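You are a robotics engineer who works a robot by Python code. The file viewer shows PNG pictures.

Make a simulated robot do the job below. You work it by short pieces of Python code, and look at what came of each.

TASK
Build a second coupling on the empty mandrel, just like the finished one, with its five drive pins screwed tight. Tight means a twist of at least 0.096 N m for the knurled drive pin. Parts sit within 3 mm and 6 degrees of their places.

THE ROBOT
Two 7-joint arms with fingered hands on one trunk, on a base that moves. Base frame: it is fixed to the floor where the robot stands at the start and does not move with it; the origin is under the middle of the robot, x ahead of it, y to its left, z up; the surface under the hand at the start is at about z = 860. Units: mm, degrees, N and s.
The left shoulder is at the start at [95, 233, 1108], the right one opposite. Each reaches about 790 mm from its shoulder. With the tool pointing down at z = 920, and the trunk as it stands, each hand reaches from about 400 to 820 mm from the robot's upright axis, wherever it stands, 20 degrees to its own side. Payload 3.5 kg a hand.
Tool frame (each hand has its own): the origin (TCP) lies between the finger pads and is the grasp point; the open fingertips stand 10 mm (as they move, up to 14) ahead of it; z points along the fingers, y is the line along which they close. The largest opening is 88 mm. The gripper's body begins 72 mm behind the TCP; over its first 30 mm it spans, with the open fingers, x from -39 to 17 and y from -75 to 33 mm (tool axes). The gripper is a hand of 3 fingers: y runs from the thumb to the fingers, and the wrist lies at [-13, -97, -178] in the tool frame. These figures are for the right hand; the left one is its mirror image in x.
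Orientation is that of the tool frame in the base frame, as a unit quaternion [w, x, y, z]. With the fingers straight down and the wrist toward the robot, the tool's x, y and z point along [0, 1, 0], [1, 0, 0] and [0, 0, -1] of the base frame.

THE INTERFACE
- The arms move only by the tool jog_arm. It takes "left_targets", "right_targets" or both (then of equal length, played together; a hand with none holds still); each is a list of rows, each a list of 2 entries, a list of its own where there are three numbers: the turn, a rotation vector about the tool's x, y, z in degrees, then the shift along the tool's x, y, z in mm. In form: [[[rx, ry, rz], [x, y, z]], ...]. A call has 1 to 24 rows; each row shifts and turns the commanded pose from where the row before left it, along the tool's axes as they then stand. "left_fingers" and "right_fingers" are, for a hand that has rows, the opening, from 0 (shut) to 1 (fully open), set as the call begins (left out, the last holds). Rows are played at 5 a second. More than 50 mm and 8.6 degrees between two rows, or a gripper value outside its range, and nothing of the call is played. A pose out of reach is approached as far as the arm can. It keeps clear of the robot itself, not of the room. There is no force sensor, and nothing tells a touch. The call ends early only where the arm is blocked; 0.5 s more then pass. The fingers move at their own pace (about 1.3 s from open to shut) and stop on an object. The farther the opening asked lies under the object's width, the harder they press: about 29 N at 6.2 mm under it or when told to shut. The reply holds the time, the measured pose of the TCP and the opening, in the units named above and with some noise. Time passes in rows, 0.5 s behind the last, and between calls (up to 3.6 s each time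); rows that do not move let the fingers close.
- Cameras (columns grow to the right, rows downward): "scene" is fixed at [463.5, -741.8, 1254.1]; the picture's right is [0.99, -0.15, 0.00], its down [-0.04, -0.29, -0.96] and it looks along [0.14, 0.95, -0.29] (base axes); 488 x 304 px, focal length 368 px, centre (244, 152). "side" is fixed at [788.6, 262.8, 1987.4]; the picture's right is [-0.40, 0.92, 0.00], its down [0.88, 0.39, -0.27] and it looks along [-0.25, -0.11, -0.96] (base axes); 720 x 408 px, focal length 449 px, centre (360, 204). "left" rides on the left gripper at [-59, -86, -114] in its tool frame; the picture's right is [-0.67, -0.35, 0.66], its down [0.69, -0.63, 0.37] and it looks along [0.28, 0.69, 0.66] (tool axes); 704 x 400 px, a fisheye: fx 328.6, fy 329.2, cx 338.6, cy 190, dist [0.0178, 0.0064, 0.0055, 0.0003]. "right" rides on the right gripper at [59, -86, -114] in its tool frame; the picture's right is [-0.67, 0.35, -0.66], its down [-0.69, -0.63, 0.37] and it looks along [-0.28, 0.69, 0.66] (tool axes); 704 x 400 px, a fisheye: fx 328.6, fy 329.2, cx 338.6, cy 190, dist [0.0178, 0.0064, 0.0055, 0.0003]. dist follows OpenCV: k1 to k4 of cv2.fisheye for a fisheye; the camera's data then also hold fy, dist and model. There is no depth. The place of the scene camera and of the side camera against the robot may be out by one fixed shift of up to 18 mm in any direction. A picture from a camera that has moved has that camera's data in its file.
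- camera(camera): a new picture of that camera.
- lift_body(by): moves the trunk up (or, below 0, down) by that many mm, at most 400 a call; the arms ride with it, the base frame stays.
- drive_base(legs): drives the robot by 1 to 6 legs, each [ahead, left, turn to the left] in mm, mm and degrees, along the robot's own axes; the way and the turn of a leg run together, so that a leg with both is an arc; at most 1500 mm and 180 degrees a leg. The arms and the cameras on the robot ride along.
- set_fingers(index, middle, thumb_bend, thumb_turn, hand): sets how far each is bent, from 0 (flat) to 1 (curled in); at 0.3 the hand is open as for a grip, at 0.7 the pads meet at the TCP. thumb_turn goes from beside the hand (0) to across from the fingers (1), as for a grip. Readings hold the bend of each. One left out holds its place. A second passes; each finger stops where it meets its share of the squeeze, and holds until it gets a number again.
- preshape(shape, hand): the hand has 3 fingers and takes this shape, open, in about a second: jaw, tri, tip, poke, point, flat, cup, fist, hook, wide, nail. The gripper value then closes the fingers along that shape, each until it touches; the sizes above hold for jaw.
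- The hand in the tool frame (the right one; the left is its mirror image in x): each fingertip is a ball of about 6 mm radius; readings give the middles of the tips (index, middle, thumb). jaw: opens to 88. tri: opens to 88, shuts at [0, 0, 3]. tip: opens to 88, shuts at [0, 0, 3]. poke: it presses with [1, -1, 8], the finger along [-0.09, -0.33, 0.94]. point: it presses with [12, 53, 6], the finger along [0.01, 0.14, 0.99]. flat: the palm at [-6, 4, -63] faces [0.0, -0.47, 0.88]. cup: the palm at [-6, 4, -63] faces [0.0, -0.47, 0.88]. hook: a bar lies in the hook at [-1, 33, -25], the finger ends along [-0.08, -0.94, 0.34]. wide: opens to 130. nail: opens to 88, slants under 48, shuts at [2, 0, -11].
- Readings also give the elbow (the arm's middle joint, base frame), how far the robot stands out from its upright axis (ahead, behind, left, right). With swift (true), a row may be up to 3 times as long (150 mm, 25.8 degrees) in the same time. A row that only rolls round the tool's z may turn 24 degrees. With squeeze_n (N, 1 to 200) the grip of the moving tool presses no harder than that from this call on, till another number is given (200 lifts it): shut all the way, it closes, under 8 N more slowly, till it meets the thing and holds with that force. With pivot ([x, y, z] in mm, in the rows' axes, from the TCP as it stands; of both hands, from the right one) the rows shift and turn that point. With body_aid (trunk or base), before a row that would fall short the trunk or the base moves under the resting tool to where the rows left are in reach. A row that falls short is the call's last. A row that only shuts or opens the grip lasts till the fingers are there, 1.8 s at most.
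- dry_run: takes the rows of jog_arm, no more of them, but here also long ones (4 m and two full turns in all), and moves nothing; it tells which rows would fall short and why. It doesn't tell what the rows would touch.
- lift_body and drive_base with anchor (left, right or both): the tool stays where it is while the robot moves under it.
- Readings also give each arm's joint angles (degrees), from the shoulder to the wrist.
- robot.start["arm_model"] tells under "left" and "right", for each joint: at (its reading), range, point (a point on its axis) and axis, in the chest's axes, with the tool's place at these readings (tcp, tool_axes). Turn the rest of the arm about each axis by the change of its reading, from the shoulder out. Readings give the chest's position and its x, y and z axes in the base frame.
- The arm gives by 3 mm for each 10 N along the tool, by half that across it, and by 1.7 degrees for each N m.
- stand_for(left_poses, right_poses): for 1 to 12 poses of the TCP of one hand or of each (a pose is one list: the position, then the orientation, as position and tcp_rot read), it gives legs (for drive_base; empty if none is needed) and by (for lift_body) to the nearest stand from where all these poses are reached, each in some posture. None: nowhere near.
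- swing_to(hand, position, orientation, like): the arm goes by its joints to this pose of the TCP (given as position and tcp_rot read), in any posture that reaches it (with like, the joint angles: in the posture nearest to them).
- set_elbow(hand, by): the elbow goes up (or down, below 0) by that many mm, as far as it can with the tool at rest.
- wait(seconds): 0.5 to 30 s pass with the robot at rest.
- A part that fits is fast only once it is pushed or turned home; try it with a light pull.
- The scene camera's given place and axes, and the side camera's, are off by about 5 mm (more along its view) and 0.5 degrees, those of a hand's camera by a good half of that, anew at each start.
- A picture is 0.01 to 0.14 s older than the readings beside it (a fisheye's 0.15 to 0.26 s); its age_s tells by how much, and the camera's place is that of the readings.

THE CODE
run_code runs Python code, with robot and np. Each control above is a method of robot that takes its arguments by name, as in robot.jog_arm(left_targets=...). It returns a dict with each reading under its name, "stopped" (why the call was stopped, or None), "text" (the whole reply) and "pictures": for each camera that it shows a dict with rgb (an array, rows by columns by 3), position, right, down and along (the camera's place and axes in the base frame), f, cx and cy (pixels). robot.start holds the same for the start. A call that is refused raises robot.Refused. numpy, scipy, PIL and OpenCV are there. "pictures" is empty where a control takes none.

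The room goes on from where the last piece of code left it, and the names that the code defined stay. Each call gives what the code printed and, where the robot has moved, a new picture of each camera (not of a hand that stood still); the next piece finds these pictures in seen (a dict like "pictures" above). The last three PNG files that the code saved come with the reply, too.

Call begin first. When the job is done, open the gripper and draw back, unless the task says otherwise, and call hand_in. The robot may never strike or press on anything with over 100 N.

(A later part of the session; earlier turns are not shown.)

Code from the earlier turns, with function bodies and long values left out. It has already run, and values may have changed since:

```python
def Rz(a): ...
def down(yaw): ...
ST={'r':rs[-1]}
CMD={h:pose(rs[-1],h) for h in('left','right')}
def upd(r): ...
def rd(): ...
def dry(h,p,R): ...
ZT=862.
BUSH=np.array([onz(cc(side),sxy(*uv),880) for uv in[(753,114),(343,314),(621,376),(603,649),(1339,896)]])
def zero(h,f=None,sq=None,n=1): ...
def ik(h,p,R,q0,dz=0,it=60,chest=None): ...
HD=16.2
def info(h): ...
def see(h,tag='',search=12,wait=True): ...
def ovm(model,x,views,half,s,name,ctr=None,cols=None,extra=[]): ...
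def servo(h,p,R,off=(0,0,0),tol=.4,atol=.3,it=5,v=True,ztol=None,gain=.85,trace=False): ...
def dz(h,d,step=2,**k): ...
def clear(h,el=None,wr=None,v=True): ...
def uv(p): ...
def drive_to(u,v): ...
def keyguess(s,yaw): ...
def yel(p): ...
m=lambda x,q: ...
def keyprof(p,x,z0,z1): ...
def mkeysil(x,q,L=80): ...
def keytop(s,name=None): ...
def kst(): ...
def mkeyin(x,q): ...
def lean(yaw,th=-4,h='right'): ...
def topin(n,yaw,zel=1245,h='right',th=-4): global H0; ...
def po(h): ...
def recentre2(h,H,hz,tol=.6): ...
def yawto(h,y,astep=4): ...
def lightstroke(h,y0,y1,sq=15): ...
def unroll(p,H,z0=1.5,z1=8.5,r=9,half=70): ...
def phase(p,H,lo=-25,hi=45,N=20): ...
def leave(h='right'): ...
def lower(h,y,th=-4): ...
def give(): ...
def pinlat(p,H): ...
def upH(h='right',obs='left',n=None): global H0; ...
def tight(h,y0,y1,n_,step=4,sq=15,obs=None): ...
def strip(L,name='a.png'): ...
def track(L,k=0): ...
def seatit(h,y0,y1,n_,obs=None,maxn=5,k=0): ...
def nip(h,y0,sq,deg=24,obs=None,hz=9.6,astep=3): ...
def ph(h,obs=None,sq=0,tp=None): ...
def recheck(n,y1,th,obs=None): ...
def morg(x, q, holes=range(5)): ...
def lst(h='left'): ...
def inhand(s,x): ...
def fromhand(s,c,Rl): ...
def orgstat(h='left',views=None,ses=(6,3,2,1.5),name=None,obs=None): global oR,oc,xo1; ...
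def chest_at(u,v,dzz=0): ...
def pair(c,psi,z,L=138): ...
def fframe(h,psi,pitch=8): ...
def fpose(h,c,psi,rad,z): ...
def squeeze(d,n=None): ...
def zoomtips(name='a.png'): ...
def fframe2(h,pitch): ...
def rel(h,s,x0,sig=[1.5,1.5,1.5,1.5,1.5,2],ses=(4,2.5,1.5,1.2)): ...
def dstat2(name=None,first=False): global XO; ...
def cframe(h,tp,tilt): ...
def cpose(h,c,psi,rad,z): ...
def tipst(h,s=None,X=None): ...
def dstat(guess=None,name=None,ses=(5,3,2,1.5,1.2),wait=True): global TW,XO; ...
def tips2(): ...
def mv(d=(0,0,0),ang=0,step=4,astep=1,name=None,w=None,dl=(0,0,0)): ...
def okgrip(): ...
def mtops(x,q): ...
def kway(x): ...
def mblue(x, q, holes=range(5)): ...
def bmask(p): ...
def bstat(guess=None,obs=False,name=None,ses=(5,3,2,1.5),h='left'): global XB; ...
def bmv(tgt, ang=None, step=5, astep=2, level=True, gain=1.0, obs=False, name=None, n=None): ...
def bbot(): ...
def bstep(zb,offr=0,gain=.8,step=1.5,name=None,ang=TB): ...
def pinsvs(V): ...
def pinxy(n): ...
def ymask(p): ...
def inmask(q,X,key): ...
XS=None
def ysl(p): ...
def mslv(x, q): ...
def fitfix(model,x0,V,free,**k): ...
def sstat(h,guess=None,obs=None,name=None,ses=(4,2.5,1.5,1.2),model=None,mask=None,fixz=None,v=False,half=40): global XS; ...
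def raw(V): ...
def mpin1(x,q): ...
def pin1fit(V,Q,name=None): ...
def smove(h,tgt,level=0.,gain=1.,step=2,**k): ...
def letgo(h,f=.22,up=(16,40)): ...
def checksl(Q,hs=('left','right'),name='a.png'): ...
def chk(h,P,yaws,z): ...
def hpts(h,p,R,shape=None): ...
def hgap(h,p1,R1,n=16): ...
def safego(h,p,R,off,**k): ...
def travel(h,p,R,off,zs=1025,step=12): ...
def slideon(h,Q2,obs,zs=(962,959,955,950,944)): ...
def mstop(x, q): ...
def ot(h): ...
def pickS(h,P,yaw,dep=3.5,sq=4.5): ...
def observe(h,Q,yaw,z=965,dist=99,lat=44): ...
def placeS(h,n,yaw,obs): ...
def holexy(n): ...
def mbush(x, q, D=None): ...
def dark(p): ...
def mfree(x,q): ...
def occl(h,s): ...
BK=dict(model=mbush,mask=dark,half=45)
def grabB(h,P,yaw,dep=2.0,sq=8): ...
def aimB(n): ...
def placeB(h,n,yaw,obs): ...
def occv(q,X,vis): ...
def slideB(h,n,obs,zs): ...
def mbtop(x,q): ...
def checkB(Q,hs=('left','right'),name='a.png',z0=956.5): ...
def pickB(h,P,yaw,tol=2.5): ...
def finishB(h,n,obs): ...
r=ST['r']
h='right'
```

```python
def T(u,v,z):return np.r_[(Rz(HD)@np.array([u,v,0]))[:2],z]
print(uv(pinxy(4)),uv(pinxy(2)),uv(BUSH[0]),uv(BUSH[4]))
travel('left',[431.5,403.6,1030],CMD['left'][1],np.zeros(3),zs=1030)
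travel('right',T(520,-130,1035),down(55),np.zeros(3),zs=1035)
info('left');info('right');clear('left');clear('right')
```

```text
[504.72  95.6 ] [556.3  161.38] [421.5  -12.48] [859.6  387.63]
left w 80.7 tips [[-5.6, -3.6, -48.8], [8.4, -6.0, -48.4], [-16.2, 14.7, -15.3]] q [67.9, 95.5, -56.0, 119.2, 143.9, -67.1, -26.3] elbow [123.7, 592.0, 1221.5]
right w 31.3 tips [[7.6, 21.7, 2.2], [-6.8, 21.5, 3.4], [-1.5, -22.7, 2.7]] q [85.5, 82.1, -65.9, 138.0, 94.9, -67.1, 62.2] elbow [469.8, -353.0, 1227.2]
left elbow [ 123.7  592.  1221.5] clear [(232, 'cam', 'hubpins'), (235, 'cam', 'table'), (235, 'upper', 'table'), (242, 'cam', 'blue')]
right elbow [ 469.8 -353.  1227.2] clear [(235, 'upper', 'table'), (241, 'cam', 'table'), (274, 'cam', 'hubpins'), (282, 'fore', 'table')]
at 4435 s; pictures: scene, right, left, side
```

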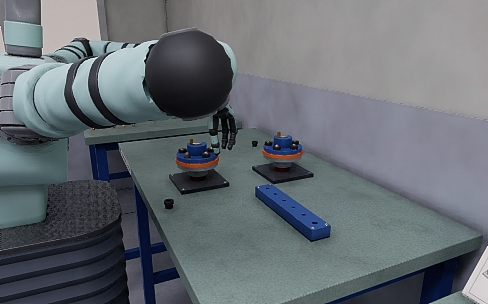

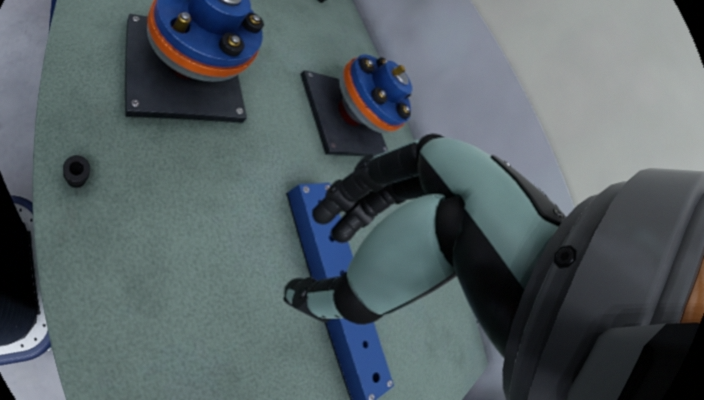

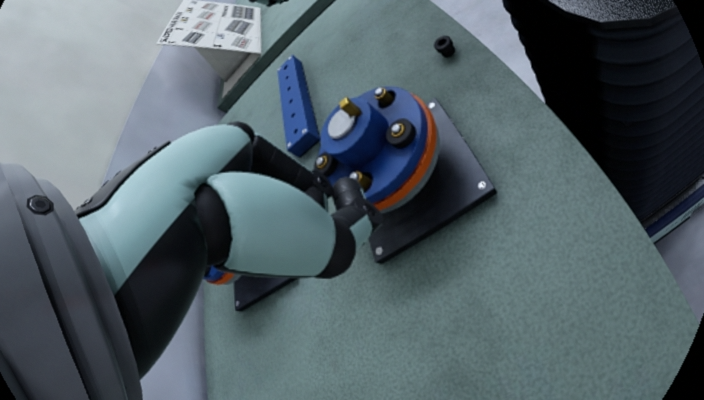

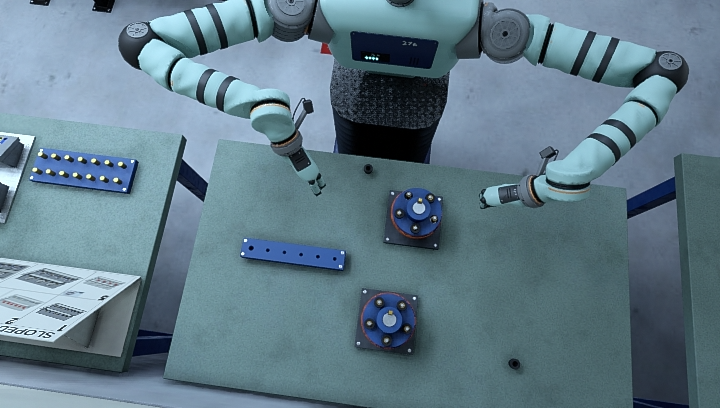

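```python
q0=ST['r']['left_joint angles']
for (u,v) in ((45,40),(45,0),(20,-20),(45,-40),(80,-40)):
    ch=chest_at(u,v);o=[]
    for y in (-20,-30,-40,-50,-60):
        a=[ik('left',np.r_[BUSH[0][:2],z],down(y),q0,chest=ch) for z in (876,1025)]
        o.append((y,int(a[0][1]),int(a[1][1]),int(a[0][2][2])))
    b=ik('left',np.r_[pinxy(4)[:2],965],down(-40),q0,chest=ch)
    R=down(92);p=np.r_[pinxy(4)[:2],965]-R@np.array([44,99,-5]);c=ik('right',p,R,ST['r']['right_joint angles'],chest=ch)
    print((u,v),o,'place',int(b[1]),'obs',int(c[1]),c[2].round())
```

```text
(45, 40) [(-20, 23, 18, 1058), (-30, 23, 19, 1063), (-40, 25, 20, 1068), (-50, 27, 22, 1074), (-60, 30, 25, 1080)] place 27 obs 40 [ 454. -240. 1136.]
(45, 0) [(-20, 17, 12, 1055), (-30, 18, 13, 1061), (-40, 20, 15, 1068), (-50, 22, 17, 1076), (-60, 25, 21, 1081)] place 25 obs 42 [ 473. -244. 1134.]
(20, -20) [(-20, 19, 15, 1064), (-30, 21, 16, 1070), (-40, 23, 18, 1077), (-50, 25, 21, 1086), (-60, 28, 24, 1087)] place 31 obs 51 [ 457. -241. 1129.]
(45, -40) [(-20, 13, 8, 1054), (-30, 14, 9, 1063), (-40, 16, 11, 1072), (-50, 18, 14, 1081), (-60, 21, 17, 1086)] place 24 obs 46 [ 488. -246. 1132.]
(80, -40) [(-20, 7, 1, 1037), (-30, 8, 2, 1046), (-40, 9, 4, 1057), (-50, 12, 7, 1068), (-60, 14, 10, 1078)] place 16 obs 38 [ 521. -249. 1136.]
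at 4435 s; pictures: none, as the robot has not moved
```

```python
drive_to(45,40)
print(ST['r']['left_position'],ST['r']['right_position'],uv(ST['r']['left_position']),uv(ST['r']['right_position']))
pickB('left',BUSH[0],-40)
```

```text
None [46.42 40.77] [33.2, 52.1, 16.4] [42.8, 54.4, 1159.3]
[348.5, 406.6, 1029.9] [456.9, 25.1, 1035.0] [448.1  293.23] [ 445.76 -103.37]
Traceback (most recent call last):
  File "code274", line 3, in <module>
    pickB('left',BUSH[0],-40)
    ~~~~~^^^^^^^^^^^^^^^^^^^^
  File "code263", line 6, in pickB
    zero(h,.48,8,n=3);travel(h,P+[0,0,20+45],R,po(h));assert clear(h)>25
                      ~~~~~~^^^^^^^^^^^^^^^^^^^^^^^^^
  File "code240", line 22, in travel
    safego(h,np.r_[p[:2],zs],R,off,step=step,astep=4)
    ~~~~~~^^^^^^^^^^^^^^^^^^^^^^^^^^^^^^^^^^^^^^^^^^^
  File "code240", line 16, in safego
    p1=np.array(p,float)-R@off;g,g0=hgap(h,p1,R);assert g>min(12,g0),('hands too near',g)
                                                        ^^^^^^^^^^^^
AssertionError: ('hands too near', np.float64(10.152021498554149))
at 4447 s; pictures: scene, right, left, side
```

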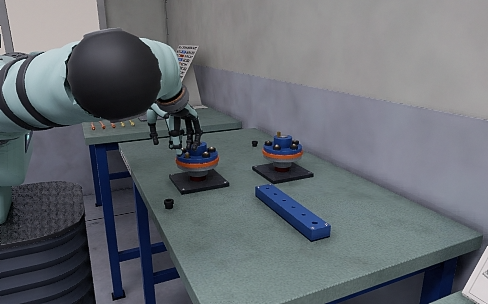

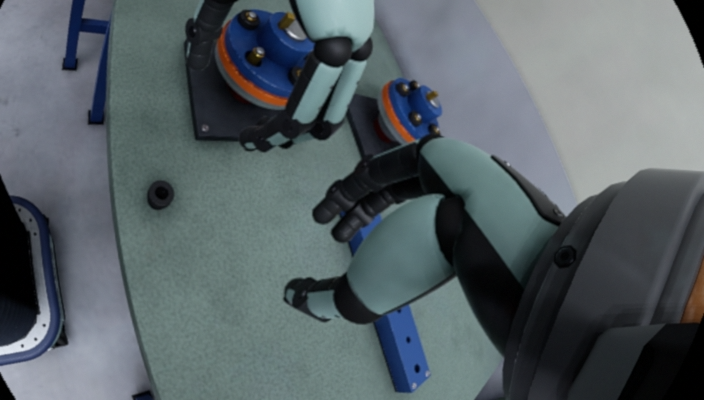

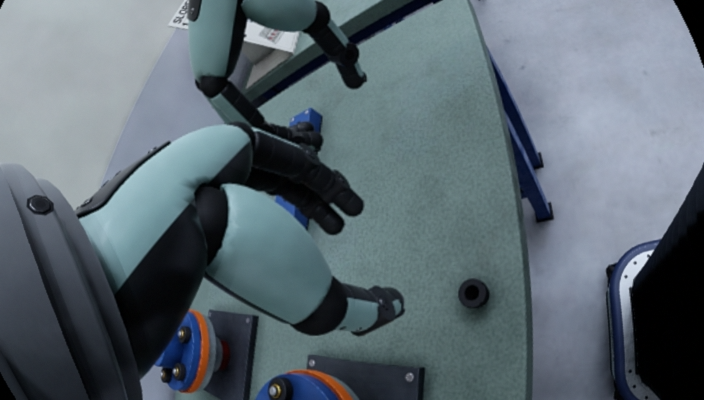

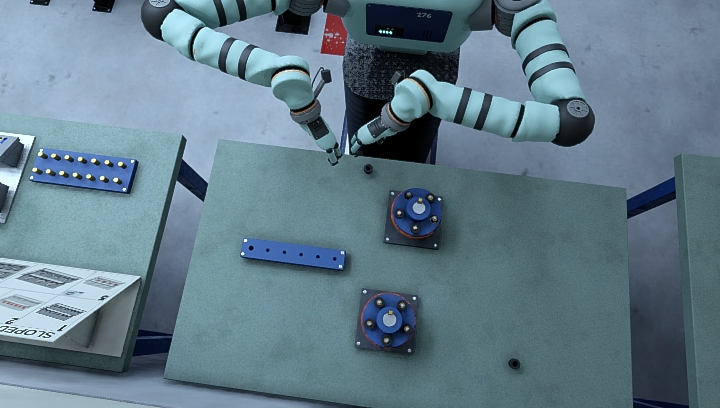

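```python
travel('right',T(500,-220,1035),down(55),np.zeros(3),zs=1035)
pickB('left',BUSH[0],-40)
```

```text
left elbow [ 287.   457.  1134.1] clear [(131, 'fore', 'key'), (132, 'cam', 'table'), (133, 'fore', 'hubpins'), (139, 'fore', 'blue')]
servo left 2 e [ 0.59 -0.12 -0.02] w [-0.19 -0.35  0.12] n 96
fit [408.31 105.68] n 65 med 0.19 sd [0.05 0.05]
servo left 2 e [ 0.8  -0.04  0.32] w [-0.18  0.    0.1 ] n 84
servo left 2 e [-0.04  0.47  0.11] w [-0.18  0.02  0.12] n 75
left elbow [ 282.4  456.4 1099.8] clear [(84, 'cam', 'table'), (98, 'fore', 'hubpins'), (106, 'fore', 'key'), (109, 'fore', 'blue')]
t 4471.7 part [409.29 105.34 858.94   0.97  -0.07] in hand [ 0.64  1.15 20.15] [-0.63  0.48] give [ 1.13 -1.93 -1.09] w 18.8 n 77
t 4473.5 part [408.19 106.55 868.23   1.04  -0.03] in hand [ 0.66  1.07 20.15] [-0.66  0.54] give [ 2.18 -3.07 -2.39] w 18.8 n 87
t 4477.0 part [408.   106.25 868.1    0.87  -0.99] in hand [ 0.31  1.08 20.15] [-1.15 -0.3 ] give [ 2.16 -3.05 -2.25] w 18.0 n 86
left w 18.0 tips [[-8.4, 14.3, 2.5], [7.0, 14.7, 2.6], [-0.9, -16.6, 2.5]] q [79.6, 36.5, -81.4, 120.2, 63.5, -69.2, 72.8] elbow [282.7, 458.2, 1105.8]
at 4477 s; pictures: scene, right, left, side, c.png, a.png
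```

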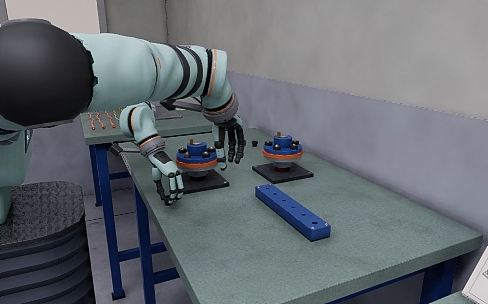

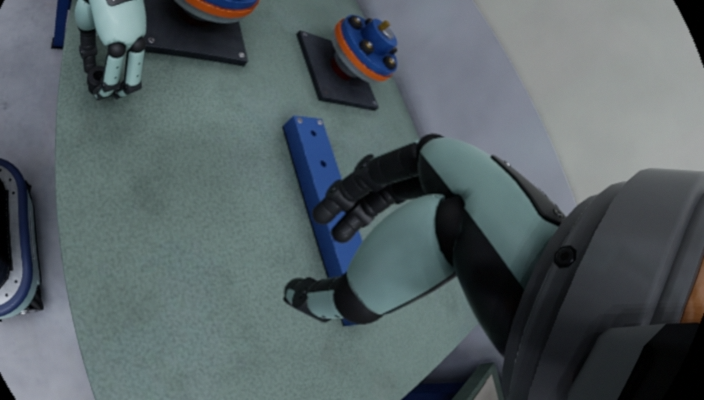

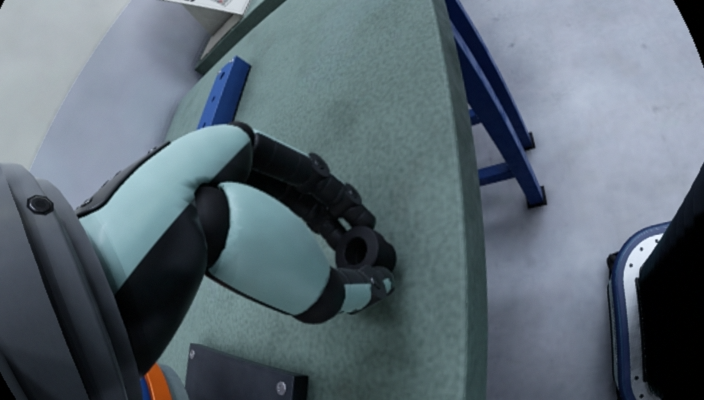

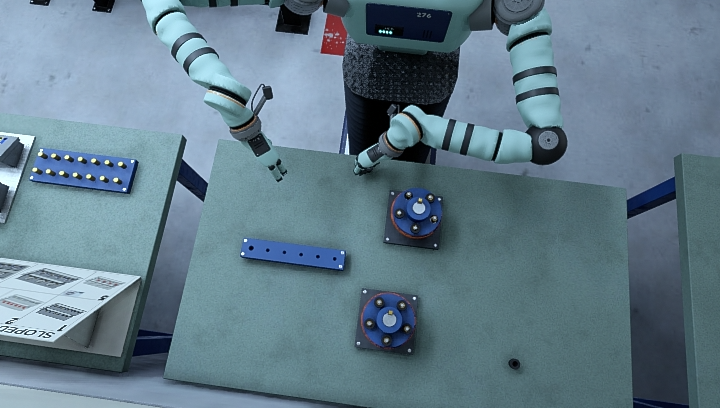

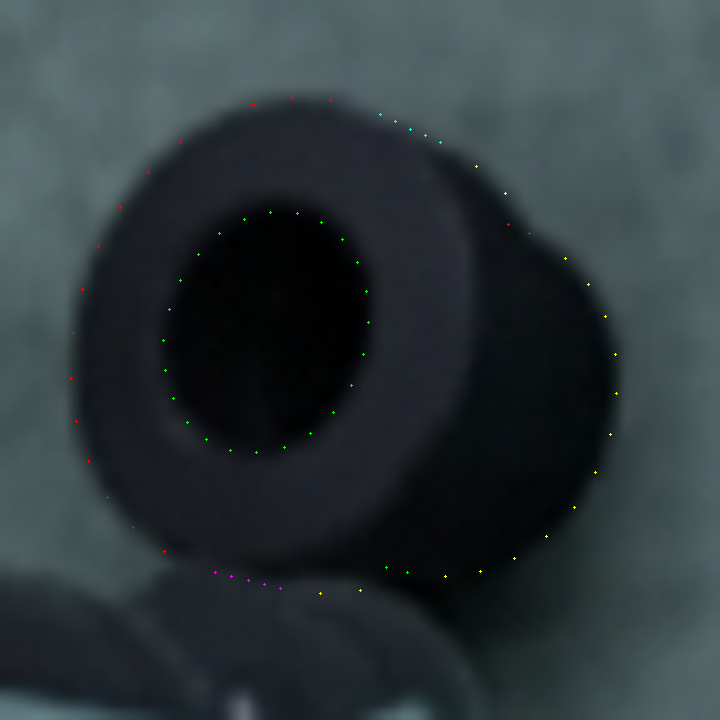

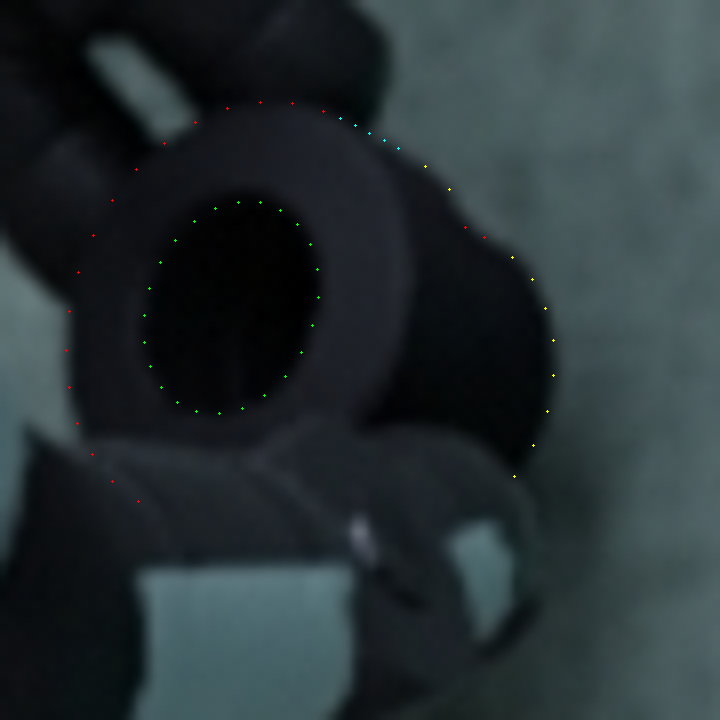

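```python
h='left'
dz(h,30,5)
Q=aimB(4);travel(h,Q+[0,0,962+17+22],down(-40),po(h),zs=1025);clear(h);info(h)
sstat(h,**BK)
for dist,z in ((99,965),(110,965),(118,965)):
    R=down(92);p=np.r_[pinxy(4)[:2],z]-R@np.array([44,dist,-5]);print(dist,z,p,hgap('right',p,R))
```

```text
left elbow [ 216.3  535.3 1190.4] clear [(143, 'cam', 'key'), (151, 'cam', 'hubpins'), (153, 'cam', 'blue'), (157, 'cam', 'mandrel')]
left w 17.8 tips [[-7.1, 14.5, 3.3], [7.0, 14.4, 4.3], [0.9, -16.0, 2.2]] q [86.1, 60.4, -69.3, 117.5, 96.5, -63.5, 40.7] elbow [216.3, 535.3, 1190.4]
t 4485.4 part [458.13 235.58 985.64   1.58   1.37] in hand [ 0.79  1.13 20.15] [-0.23  1.93] give [ 0.66 -2.57 -1.79] w 18.3 n 168
99 965 [505.44 135.21 960.  ] (np.float64(21.743400333699725), np.float64(229.17774054534988))
110 965 [505.82 124.22 960.  ] (np.float64(31.365082078539245), np.float64(229.17774054534988))
118 965 [506.1  116.22 960.  ] (np.float64(38.584513180887384), np.float64(229.17774054534988))
at 4485 s; pictures: scene, left, side
```

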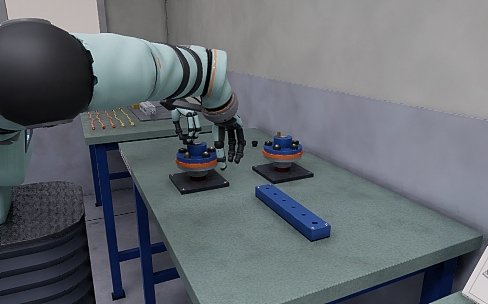

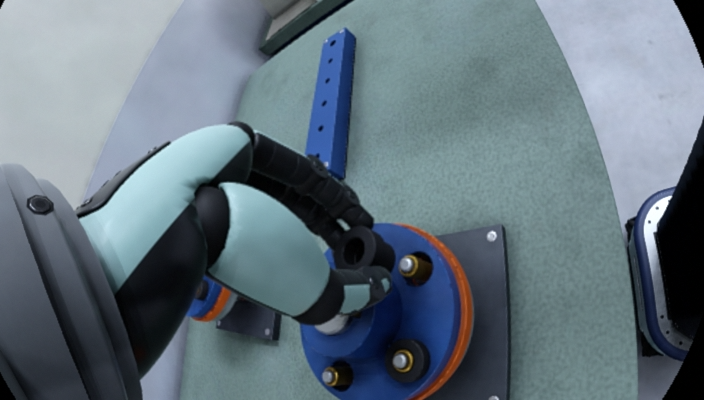

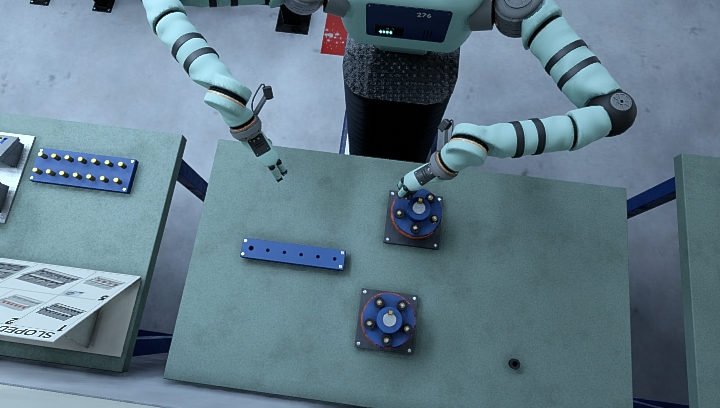

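```python
upd(robot.preshape(shape='fist',hand='right'))
observe('right',pinxy(4),92,z=965,dist=108);info('right')
h='left';obs='right';Q=aimB(4)
V=sstat(h,obs=obs,name='a.png',**BK)
V=smove(h,Q+[0,0,970],level=.8,obs=obs,**BK)
for i in range(5):
    e=np.linalg.norm(XS[:2]-Q[:2])
    if i and e<.5:break
    V=smove(h,Q+[0,0,max(965.5-i*.8,962.5)],gain=.85,obs=obs,name='b.png',**BK)
print('err',XS[:2]-Q[:2])
```

```text
right elbow [ 453.4 -248.6 1142.5] clear [(165, 'cam', 'table'), (182, 'cam', 'hubpins'), (197, 'cam', 'blue'), (202, 'upper', 'table')]
right w 0.0 tips [[5.1, -4.3, -47.3], [-8.1, -5.7, -47.8], [17.0, 15.6, -16.7]] q [78.2, 55.9, -65.9, 106.5, 109.5, -61.9, 5.2] elbow [453.4, -248.6, 1142.5]
t 4493.8 part [456.89 236.96 985.94   1.84   1.07] in hand [ 0.78  0.26 19.46] [-0.63  1.92] give [ 1.24 -3.4  -1.4 ] w 18.0 n 159
t 4496.3 part [458.44 232.08 970.07  -0.5   -0.28] in hand [ 0.67  0.4  19.27] [-0.41  1.32] give [ 0.71 -3.   -1.28] w 18.0 n 153
t 4498.4 part [458.11 232.47 965.5   -0.59  -0.26] in hand [ 0.7   0.5  19.29] [-0.34  1.27] give [ 0.59 -2.84 -1.3 ] w 18.0 n 152
err [ 0.3 -0.3]
at 4498 s; pictures: scene, right, left, side, a.png, b.png
```

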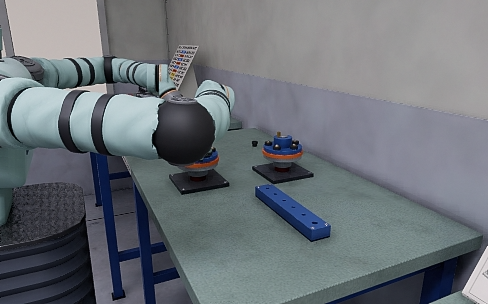

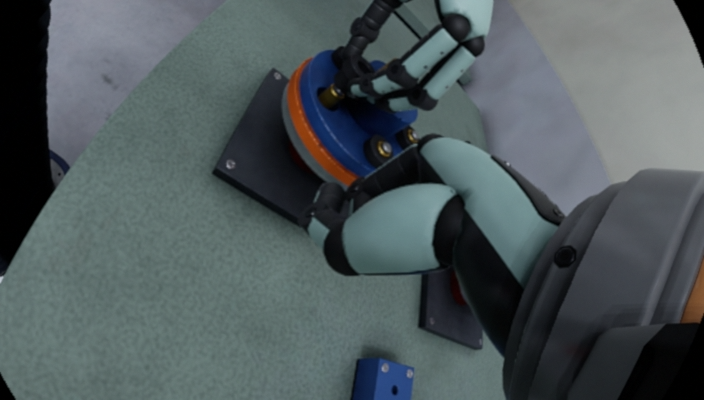

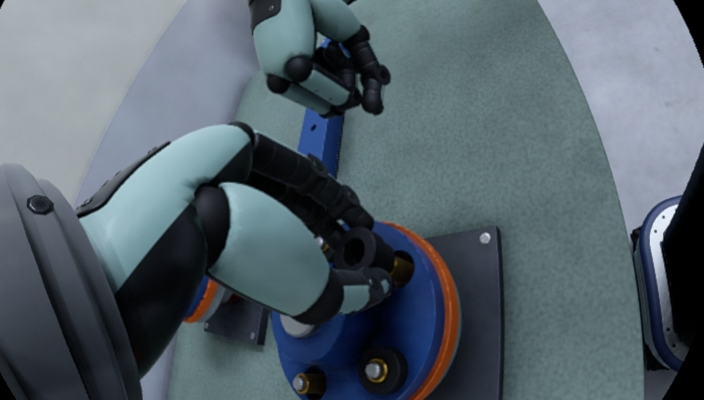

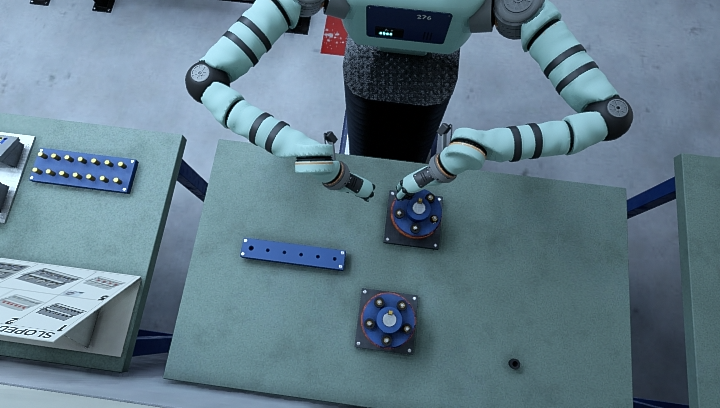

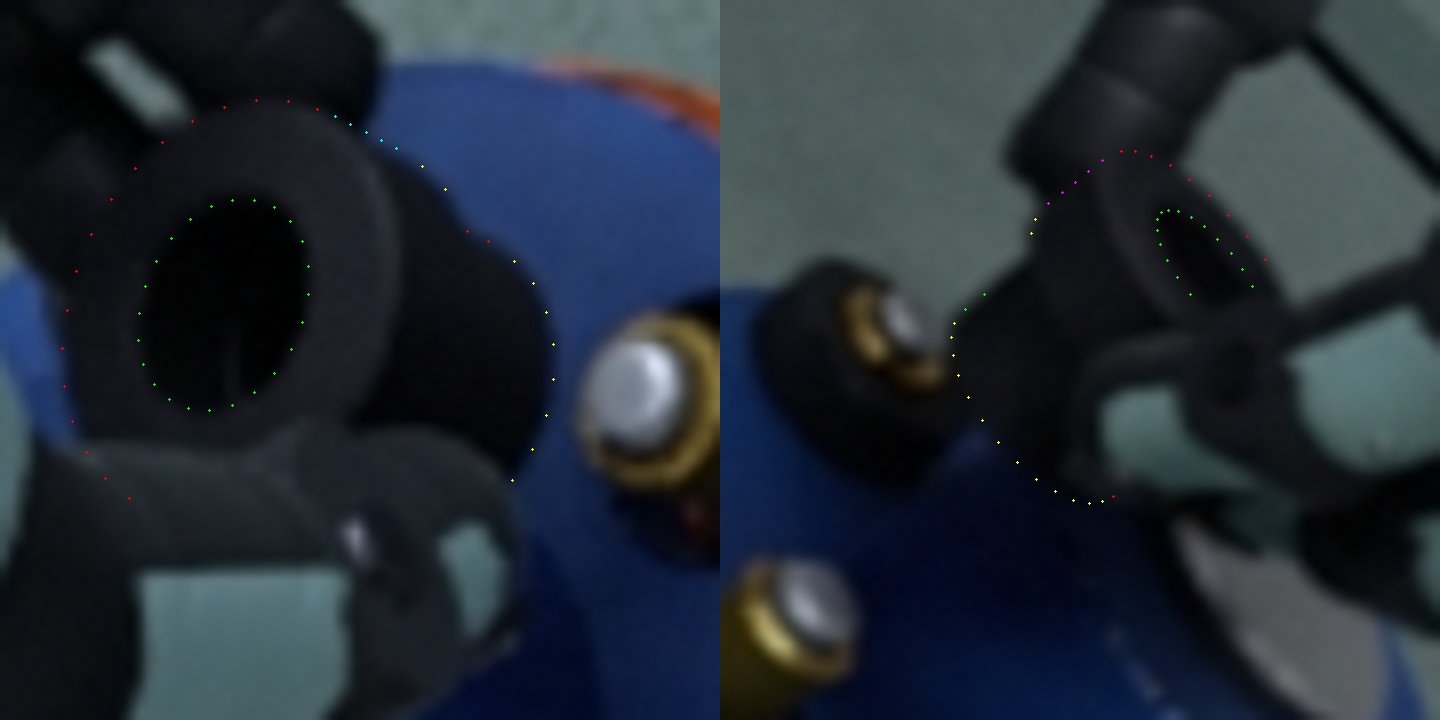

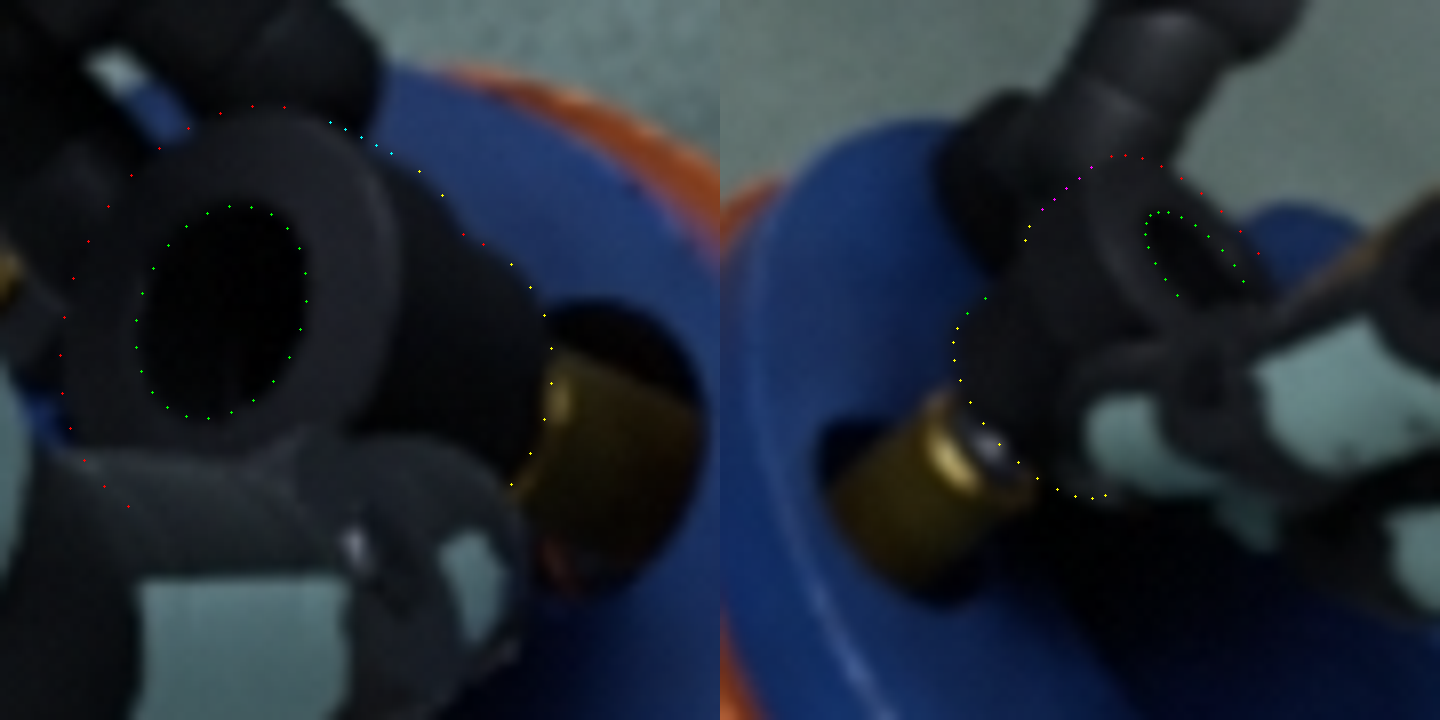

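```python
r=finishB('left',4,'right');print(r)
```

```text
t 4499.9 part [457.44 232.2  960.67   0.18   0.55] in hand [ 0.74  0.3  19.57] [-0.41  2.39] give [ 1.03 -2.3  -0.96] w 18.0 n 152
      off [-0.48 -0.48]
t 4500.9 part [458.33 233.29 962.16   1.51  -1.91] in hand [ 1.19 -0.32 18.69] [-3.02  1.36] give [ 0.22 -2.33 -1.26] w 19.2 n 153
      off [0.41 0.61]
t 4502.1 part [457.41 232.38 959.69   0.41  -0.36] in hand [ 0.9  -0.05 19.37] [-1.18  1.83] give [ 0.93 -2.19 -0.92] w 18.5 n 153
      off [-0.51 -0.3 ]
t 4503.4 part [458.41 233.   956.97  -0.43   0.47] in hand [ 0.6  -0.02 19.5 ] [-0.    1.93] give [ 0.09 -2.87 -1.01] w 18.5 n 152
      off [0.49 0.32]
t 4504.9 part [457.75 232.81 953.87   0.02   0.32] in hand [ 0.68 -0.13 19.43] [-0.43  2.1 ] give [ 0.4  -2.75 -0.83] w 18.5 n 152
      off [-0.17  0.13]
t 4506.1 part [457.82 231.69 951.69  -0.6    0.48] in hand [ 0.53  0.08 19.58] [0.14 1.83] give [ 0.39 -1.91 -2.15] w 18.5 n 153
      off [ 0.01 -1.08]
t 4507.6 part [457.8  232.52 946.5   -0.09  -1.41] in hand [ 0.83  0.06 19.26] [-1.48  0.72] give [ 0.52 -1.88 -1.34] w 18.5 n 151
      off [-0.01 -0.24]
t 4509.2 part [458.1  233.6  944.16   2.7   -1.36] in hand [ 1.66 -0.29 18.87] [-3.57  2.58] give [ 0.68 -1.95 -1.62] w 19.0 n 150
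      off [0.28 0.84]
True
fit [458.58 232.52 956.89] n 65 med 0.2 sd [0.07 0.06 0.1 ]
[458.58 232.52 956.89]
at 4516 s; pictures: scene, left, side, b.png, a.png
```

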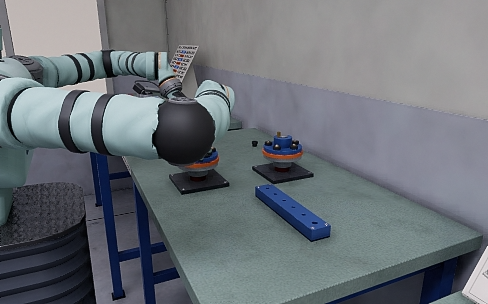

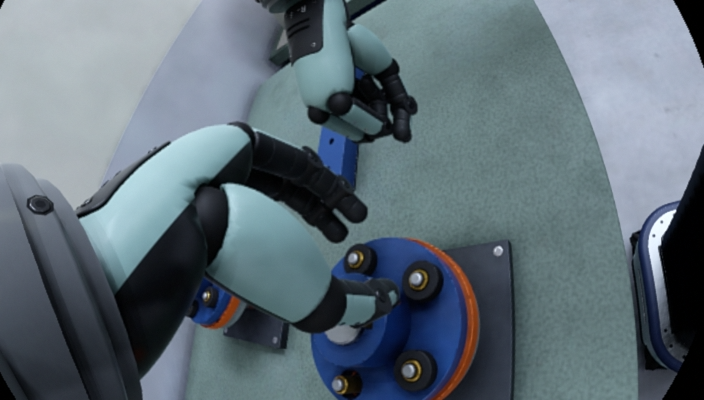

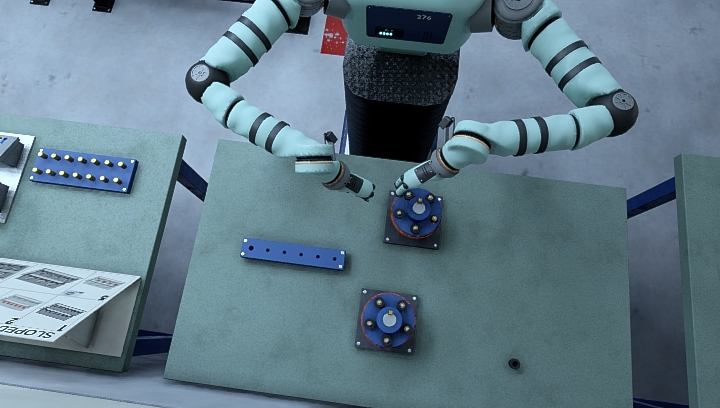

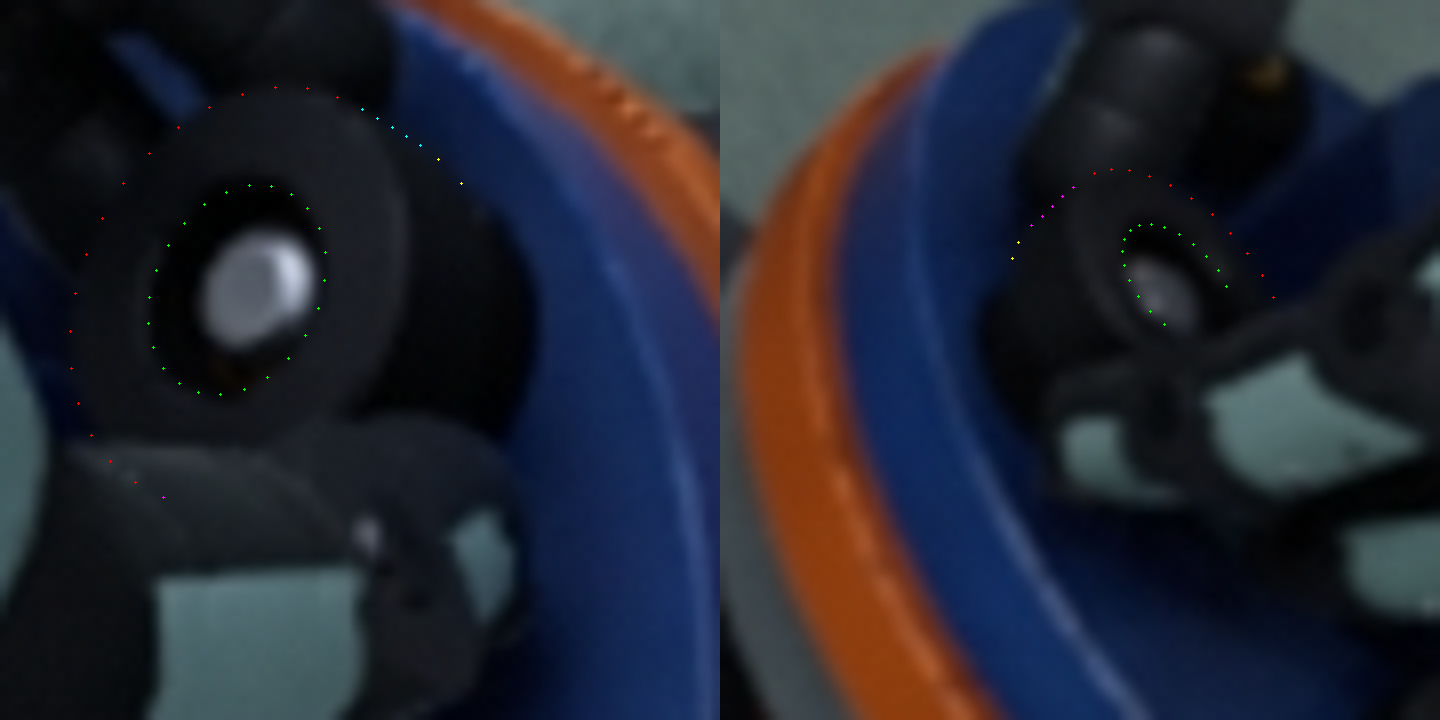

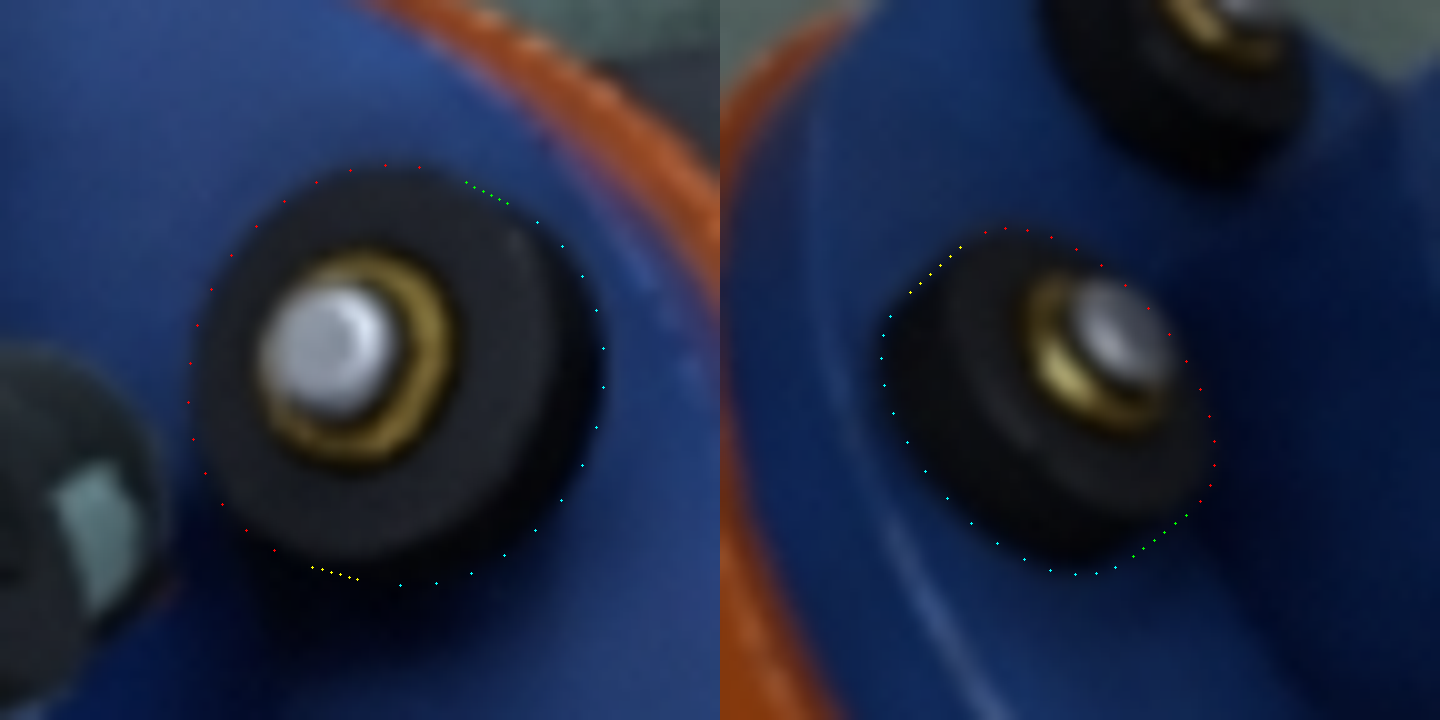

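```python
travel('right',T(470,-190,1045),down(55),np.zeros(3),zs=1045)
travel('left',T(560,260,1045),down(0),np.zeros(3),zs=1045)
info('left');info('right')
q0=ST['r']['left_joint angles']
for (u,v) in ((135,100),(135,150),(135,200),(120,200),(100,200)):
    ch=chest_at(u,v);o=[]
    for y in (-4,6,16,26):
        a=[ik('left',np.r_[BUSH[4][:2],z],down(y),q0,chest=ch) for z in (876,1025)]
        o.append((y,int(a[0][1]),int(a[1][1]),int(a[0][2][2])))
    b=ik('left',np.r_[pinxy(2)[:2],965],down(-4),q0,chest=ch)
    R=down(80);p=np.r_[pinxy(2)[:2],1005]-R@np.array([44,118,-5]);c=ik('right',p,R,ST['r']['right_joint angles'],chest=ch)
    print((u,v),o,'place',int(b[1]),'obs',int(c[1]),c[2].round())
print(ST['r']['chest position'],ST['r']['chest axes'],[ (k,ST['r'][k]) for k in ST['r'] if 'stand' in k or 'out' in k])
```

```text
left w 31.7 tips [[-6.4, 21.5, 3.0], [8.2, 21.4, 4.4], [-0.2, -21.5, 2.0]] q [87.7, 81.0, -69.5, 116.6, 95.2, -71.2, 65.8] elbow [121.1, 577.0, 1224.1]
right w 0.0 tips [[5.1, -4.3, -47.3], [-8.1, -5.7, -47.8], [17.0, 15.6, -16.7]] q [78.4, 96.9, -61.2, 131.4, 108.5, -59.1, 35.7] elbow [332.0, -398.8, 1236.6]
(135, 100) [(-4, 18, 32, 1100), (6, 31, 39, 1100), (16, 36, 43, 1103), (26, 38, 45, 1106)] place 12 obs 17 [ 514. -198. 1161.]
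(135, 150) [(-4, 28, 38, 1098), (6, 36, 43, 1101), (16, 39, 46, 1104), (26, 40, 47, 1106)] place 17 obs 15 [ 475. -197. 1168.]
(135, 200) [(-4, 31, 39, 1098), (6, 36, 44, 1101), (16, 39, 46, 1104), (26, 38, 46, 1106)] place 24 obs 15 [ 429. -188. 1181.]
(120, 200) [(-4, -1, 25, 1110), (6, 19, 32, 1104), (16, 24, 35, 1104), (26, 24, 35, 1106)] place 27 obs 19 [ 421. -185. 1178.]
(100, 200) [(-4, -1, -1, 1104), (6, -1, -1, 1104), (16, -1, -1, 1103), (26, -1, -1, 1102)] place 31 obs 23 [ 410. -181. 1174.]
[46.1, 52.8, 1154.8] [[0.9504, 0.2806, -0.1342], [-0.2831, 0.9591, 0.0002], [0.1288, 0.0378, 0.991]] [("left joints allow a turn about the tool's z of", [100.0, -120.0]), ('stands out', [570.0, 253.0, 549.0, 587.0])]
at 4528 s; pictures: scene, right, left, side
```

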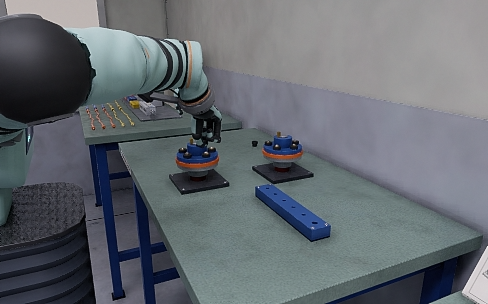

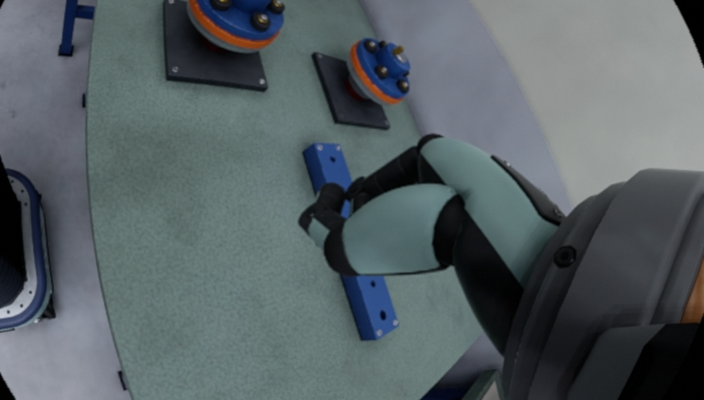

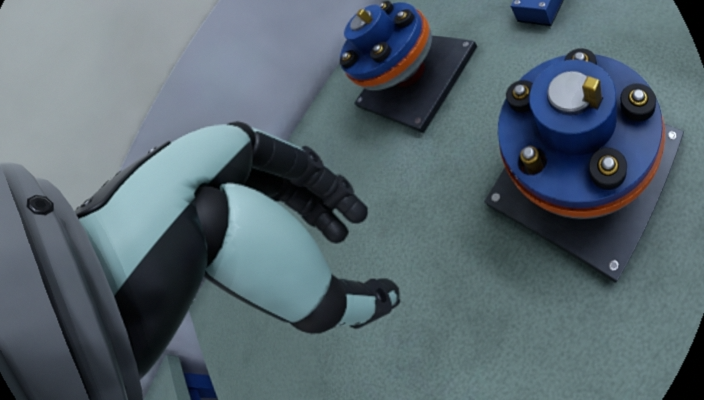

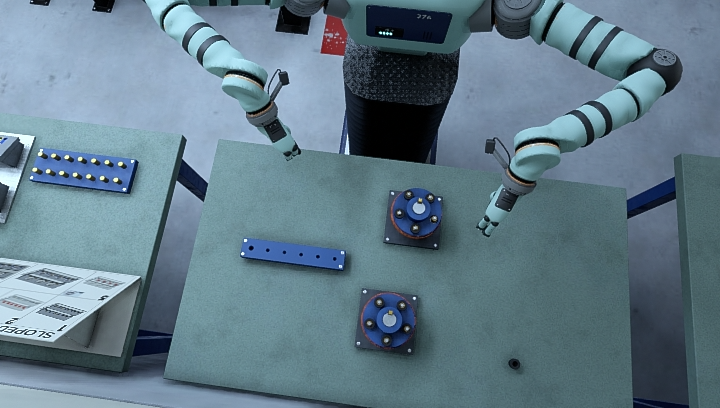

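```python
drive_to(135,190)
print(uv(ST['r']['left_position']),uv(ST['r']['right_position']))
h='left';P=np.r_[BUSH[4][:2],ZT];R=down(12)
travel(h,[*P[:2],1025],R,po(h));zero(h,.48,8,n=3);travel(h,P+[0,0,20+60],R,po(h));clear(h);info(h)
s=see(h);print(s['n']);s=dark(s)
xs=fitfix(mbush,[*P,0,0],[s],[0,1],ses=(10,6,4,2.5,1.5),sig=[5,5,1,1,1],thr=3);ovm(mbush,xs,raw([s]),45,8,'c.png',ctr=P+[0,0,10])
```

```text
None [133.68 197.03] [73.4, 226.5, 16.1] [87.6, 226.7, 1154.6]
[651.48 414.4 ] [557.33 -34.77]
left elbow [ 334.1  630.5 1145.7] clear [(148, 'cam', 'table'), (189, 'cam', 'fin'), (189, 'fore', 'table'), (205, 'upper', 'table')]
left w 41.0 tips [[-6.9, 27.1, 2.6], [7.9, 27.6, 2.5], [0.0, -27.0, 2.3]] q [86.4, 39.2, -72.7, 49.9, 87.2, -60.6, 46.8] elbow [334.1, 630.5, 1145.7]
124
fit [717.53 612.07] n 66 med 0.18 sd [0.06 0.06]
at 4539 s; pictures: scene, right, left, side, c.png
```

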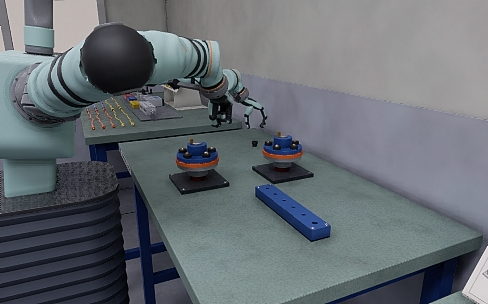

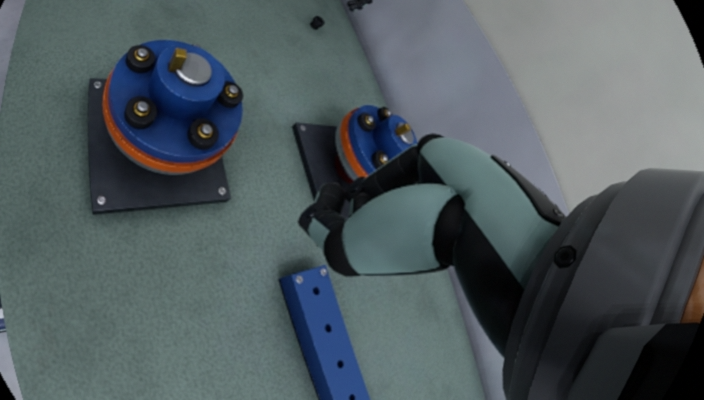

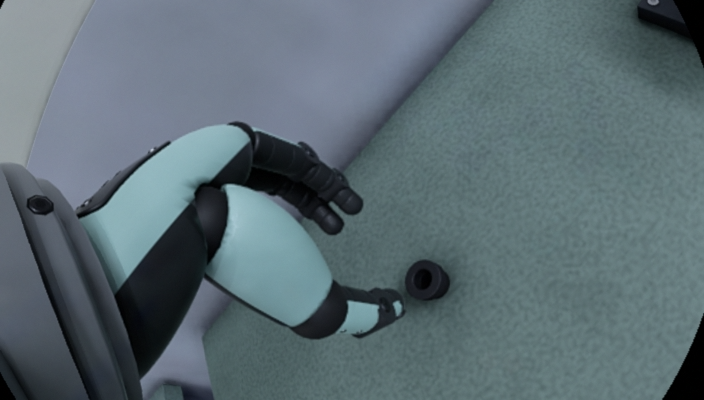

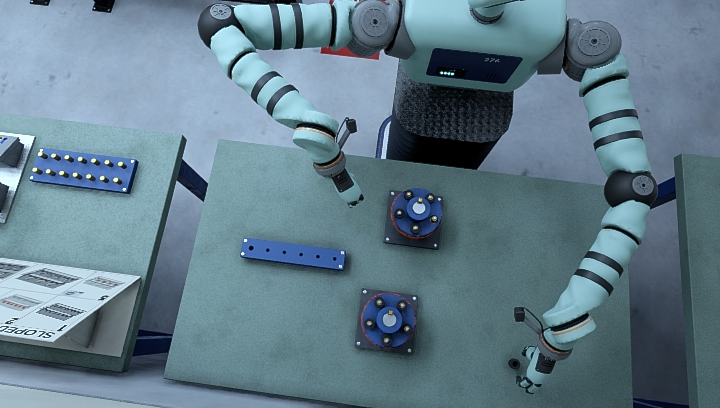

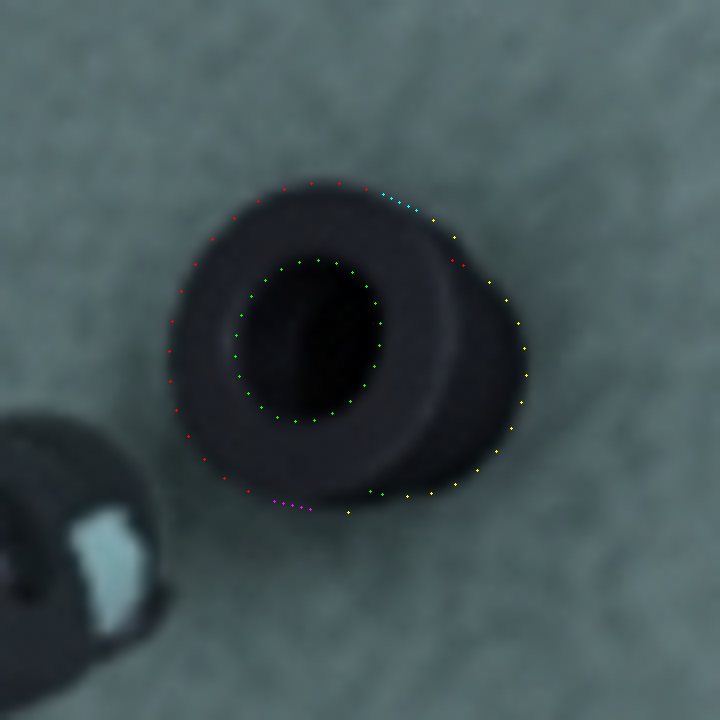

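```python
h='left';P=np.r_[xs[:2],ZT];R=down(12)
p1=P+[0,0,20]-R@po(h);print(dry(h,p1,R))
safego(h,P+[0,0,20+40],R,po(h),step=6)
s=servo(h,P+[0,0,20+35],R,po(h),tol=1.5,ztol=2,it=2);assert s['n']>10 and np.linalg.norm(s['e'])<4
dz(h,-15,4);s=dark(see(h))
xs=fitfix(mbush,[*P,0,0],[s],[0,1],ses=(6,4,2.5,1.5),sig=[3,3,1,1,1],thr=3);ovm(mbush,xs,raw([s]),36,10,'c.png',ctr=P+[0,0,10]);assert np.linalg.norm(xs[:2]-P[:2])<2.5
grabB(h,np.r_[xs[:2],ZT],12)
```

```text
every row is in reach
left fingertips at the last pose, as now bent (base frame): [[745.0, 611.0, 878.0], [742.0, 625.0, 878.0], [691.0, 606.0, 879.0]]
servo left 1 e [-0.17 -0.8  -0.12] w [-0.02  0.21  0.15] n 109
fit [717.59 612.04] n 65 med 0.17 sd [0.05 0.05]
servo left 2 e [-0.33  0.17 -0.07] w [-0.03  0.05 -0.34] n 90
servo left 2 e [-0.37  0.29  0.34] w [-0.05  0.01  0.16] n 80
left elbow [ 335.4  619.5 1112.1] clear [(84, 'cam', 'table'), (125, 'fore', 'table'), (172, 'cam', 'fin'), (172, 'upper', 'table')]
t 4557.3 part [717.22 611.96 858.94   0.34  -0.22] in hand [ 0.29 -0.17 19.94] [-0.23 -0.28] give [-1.05  0.18 -0.45] w 16.8 n 84
t 4558.9 part [716.93 610.92 867.33   0.03   0.08] in hand [-0.18 -0.29 19.94] [0.   0.08] give [-0.78  0.74 -0.84] w 17.0 n 91
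t 4562.4 part [716.86 610.83 867.25  -0.15   0.18] in hand [-0.18 -0.32 19.94] [0.14 0.2 ] give [-0.74  0.82 -0.76] w 17.0 n 90
left w 17.0 tips [[-7.6, 13.3, 3.0], [7.3, 14.2, 3.2], [-0.4, -17.7, 2.8]] q [81.7, 35.6, -72.6, 45.7, 82.8, -54.8, 44.6] elbow [333.6, 625.4, 1116.0]
at 4562 s; pictures: scene, left, side, c.png, a.png
```

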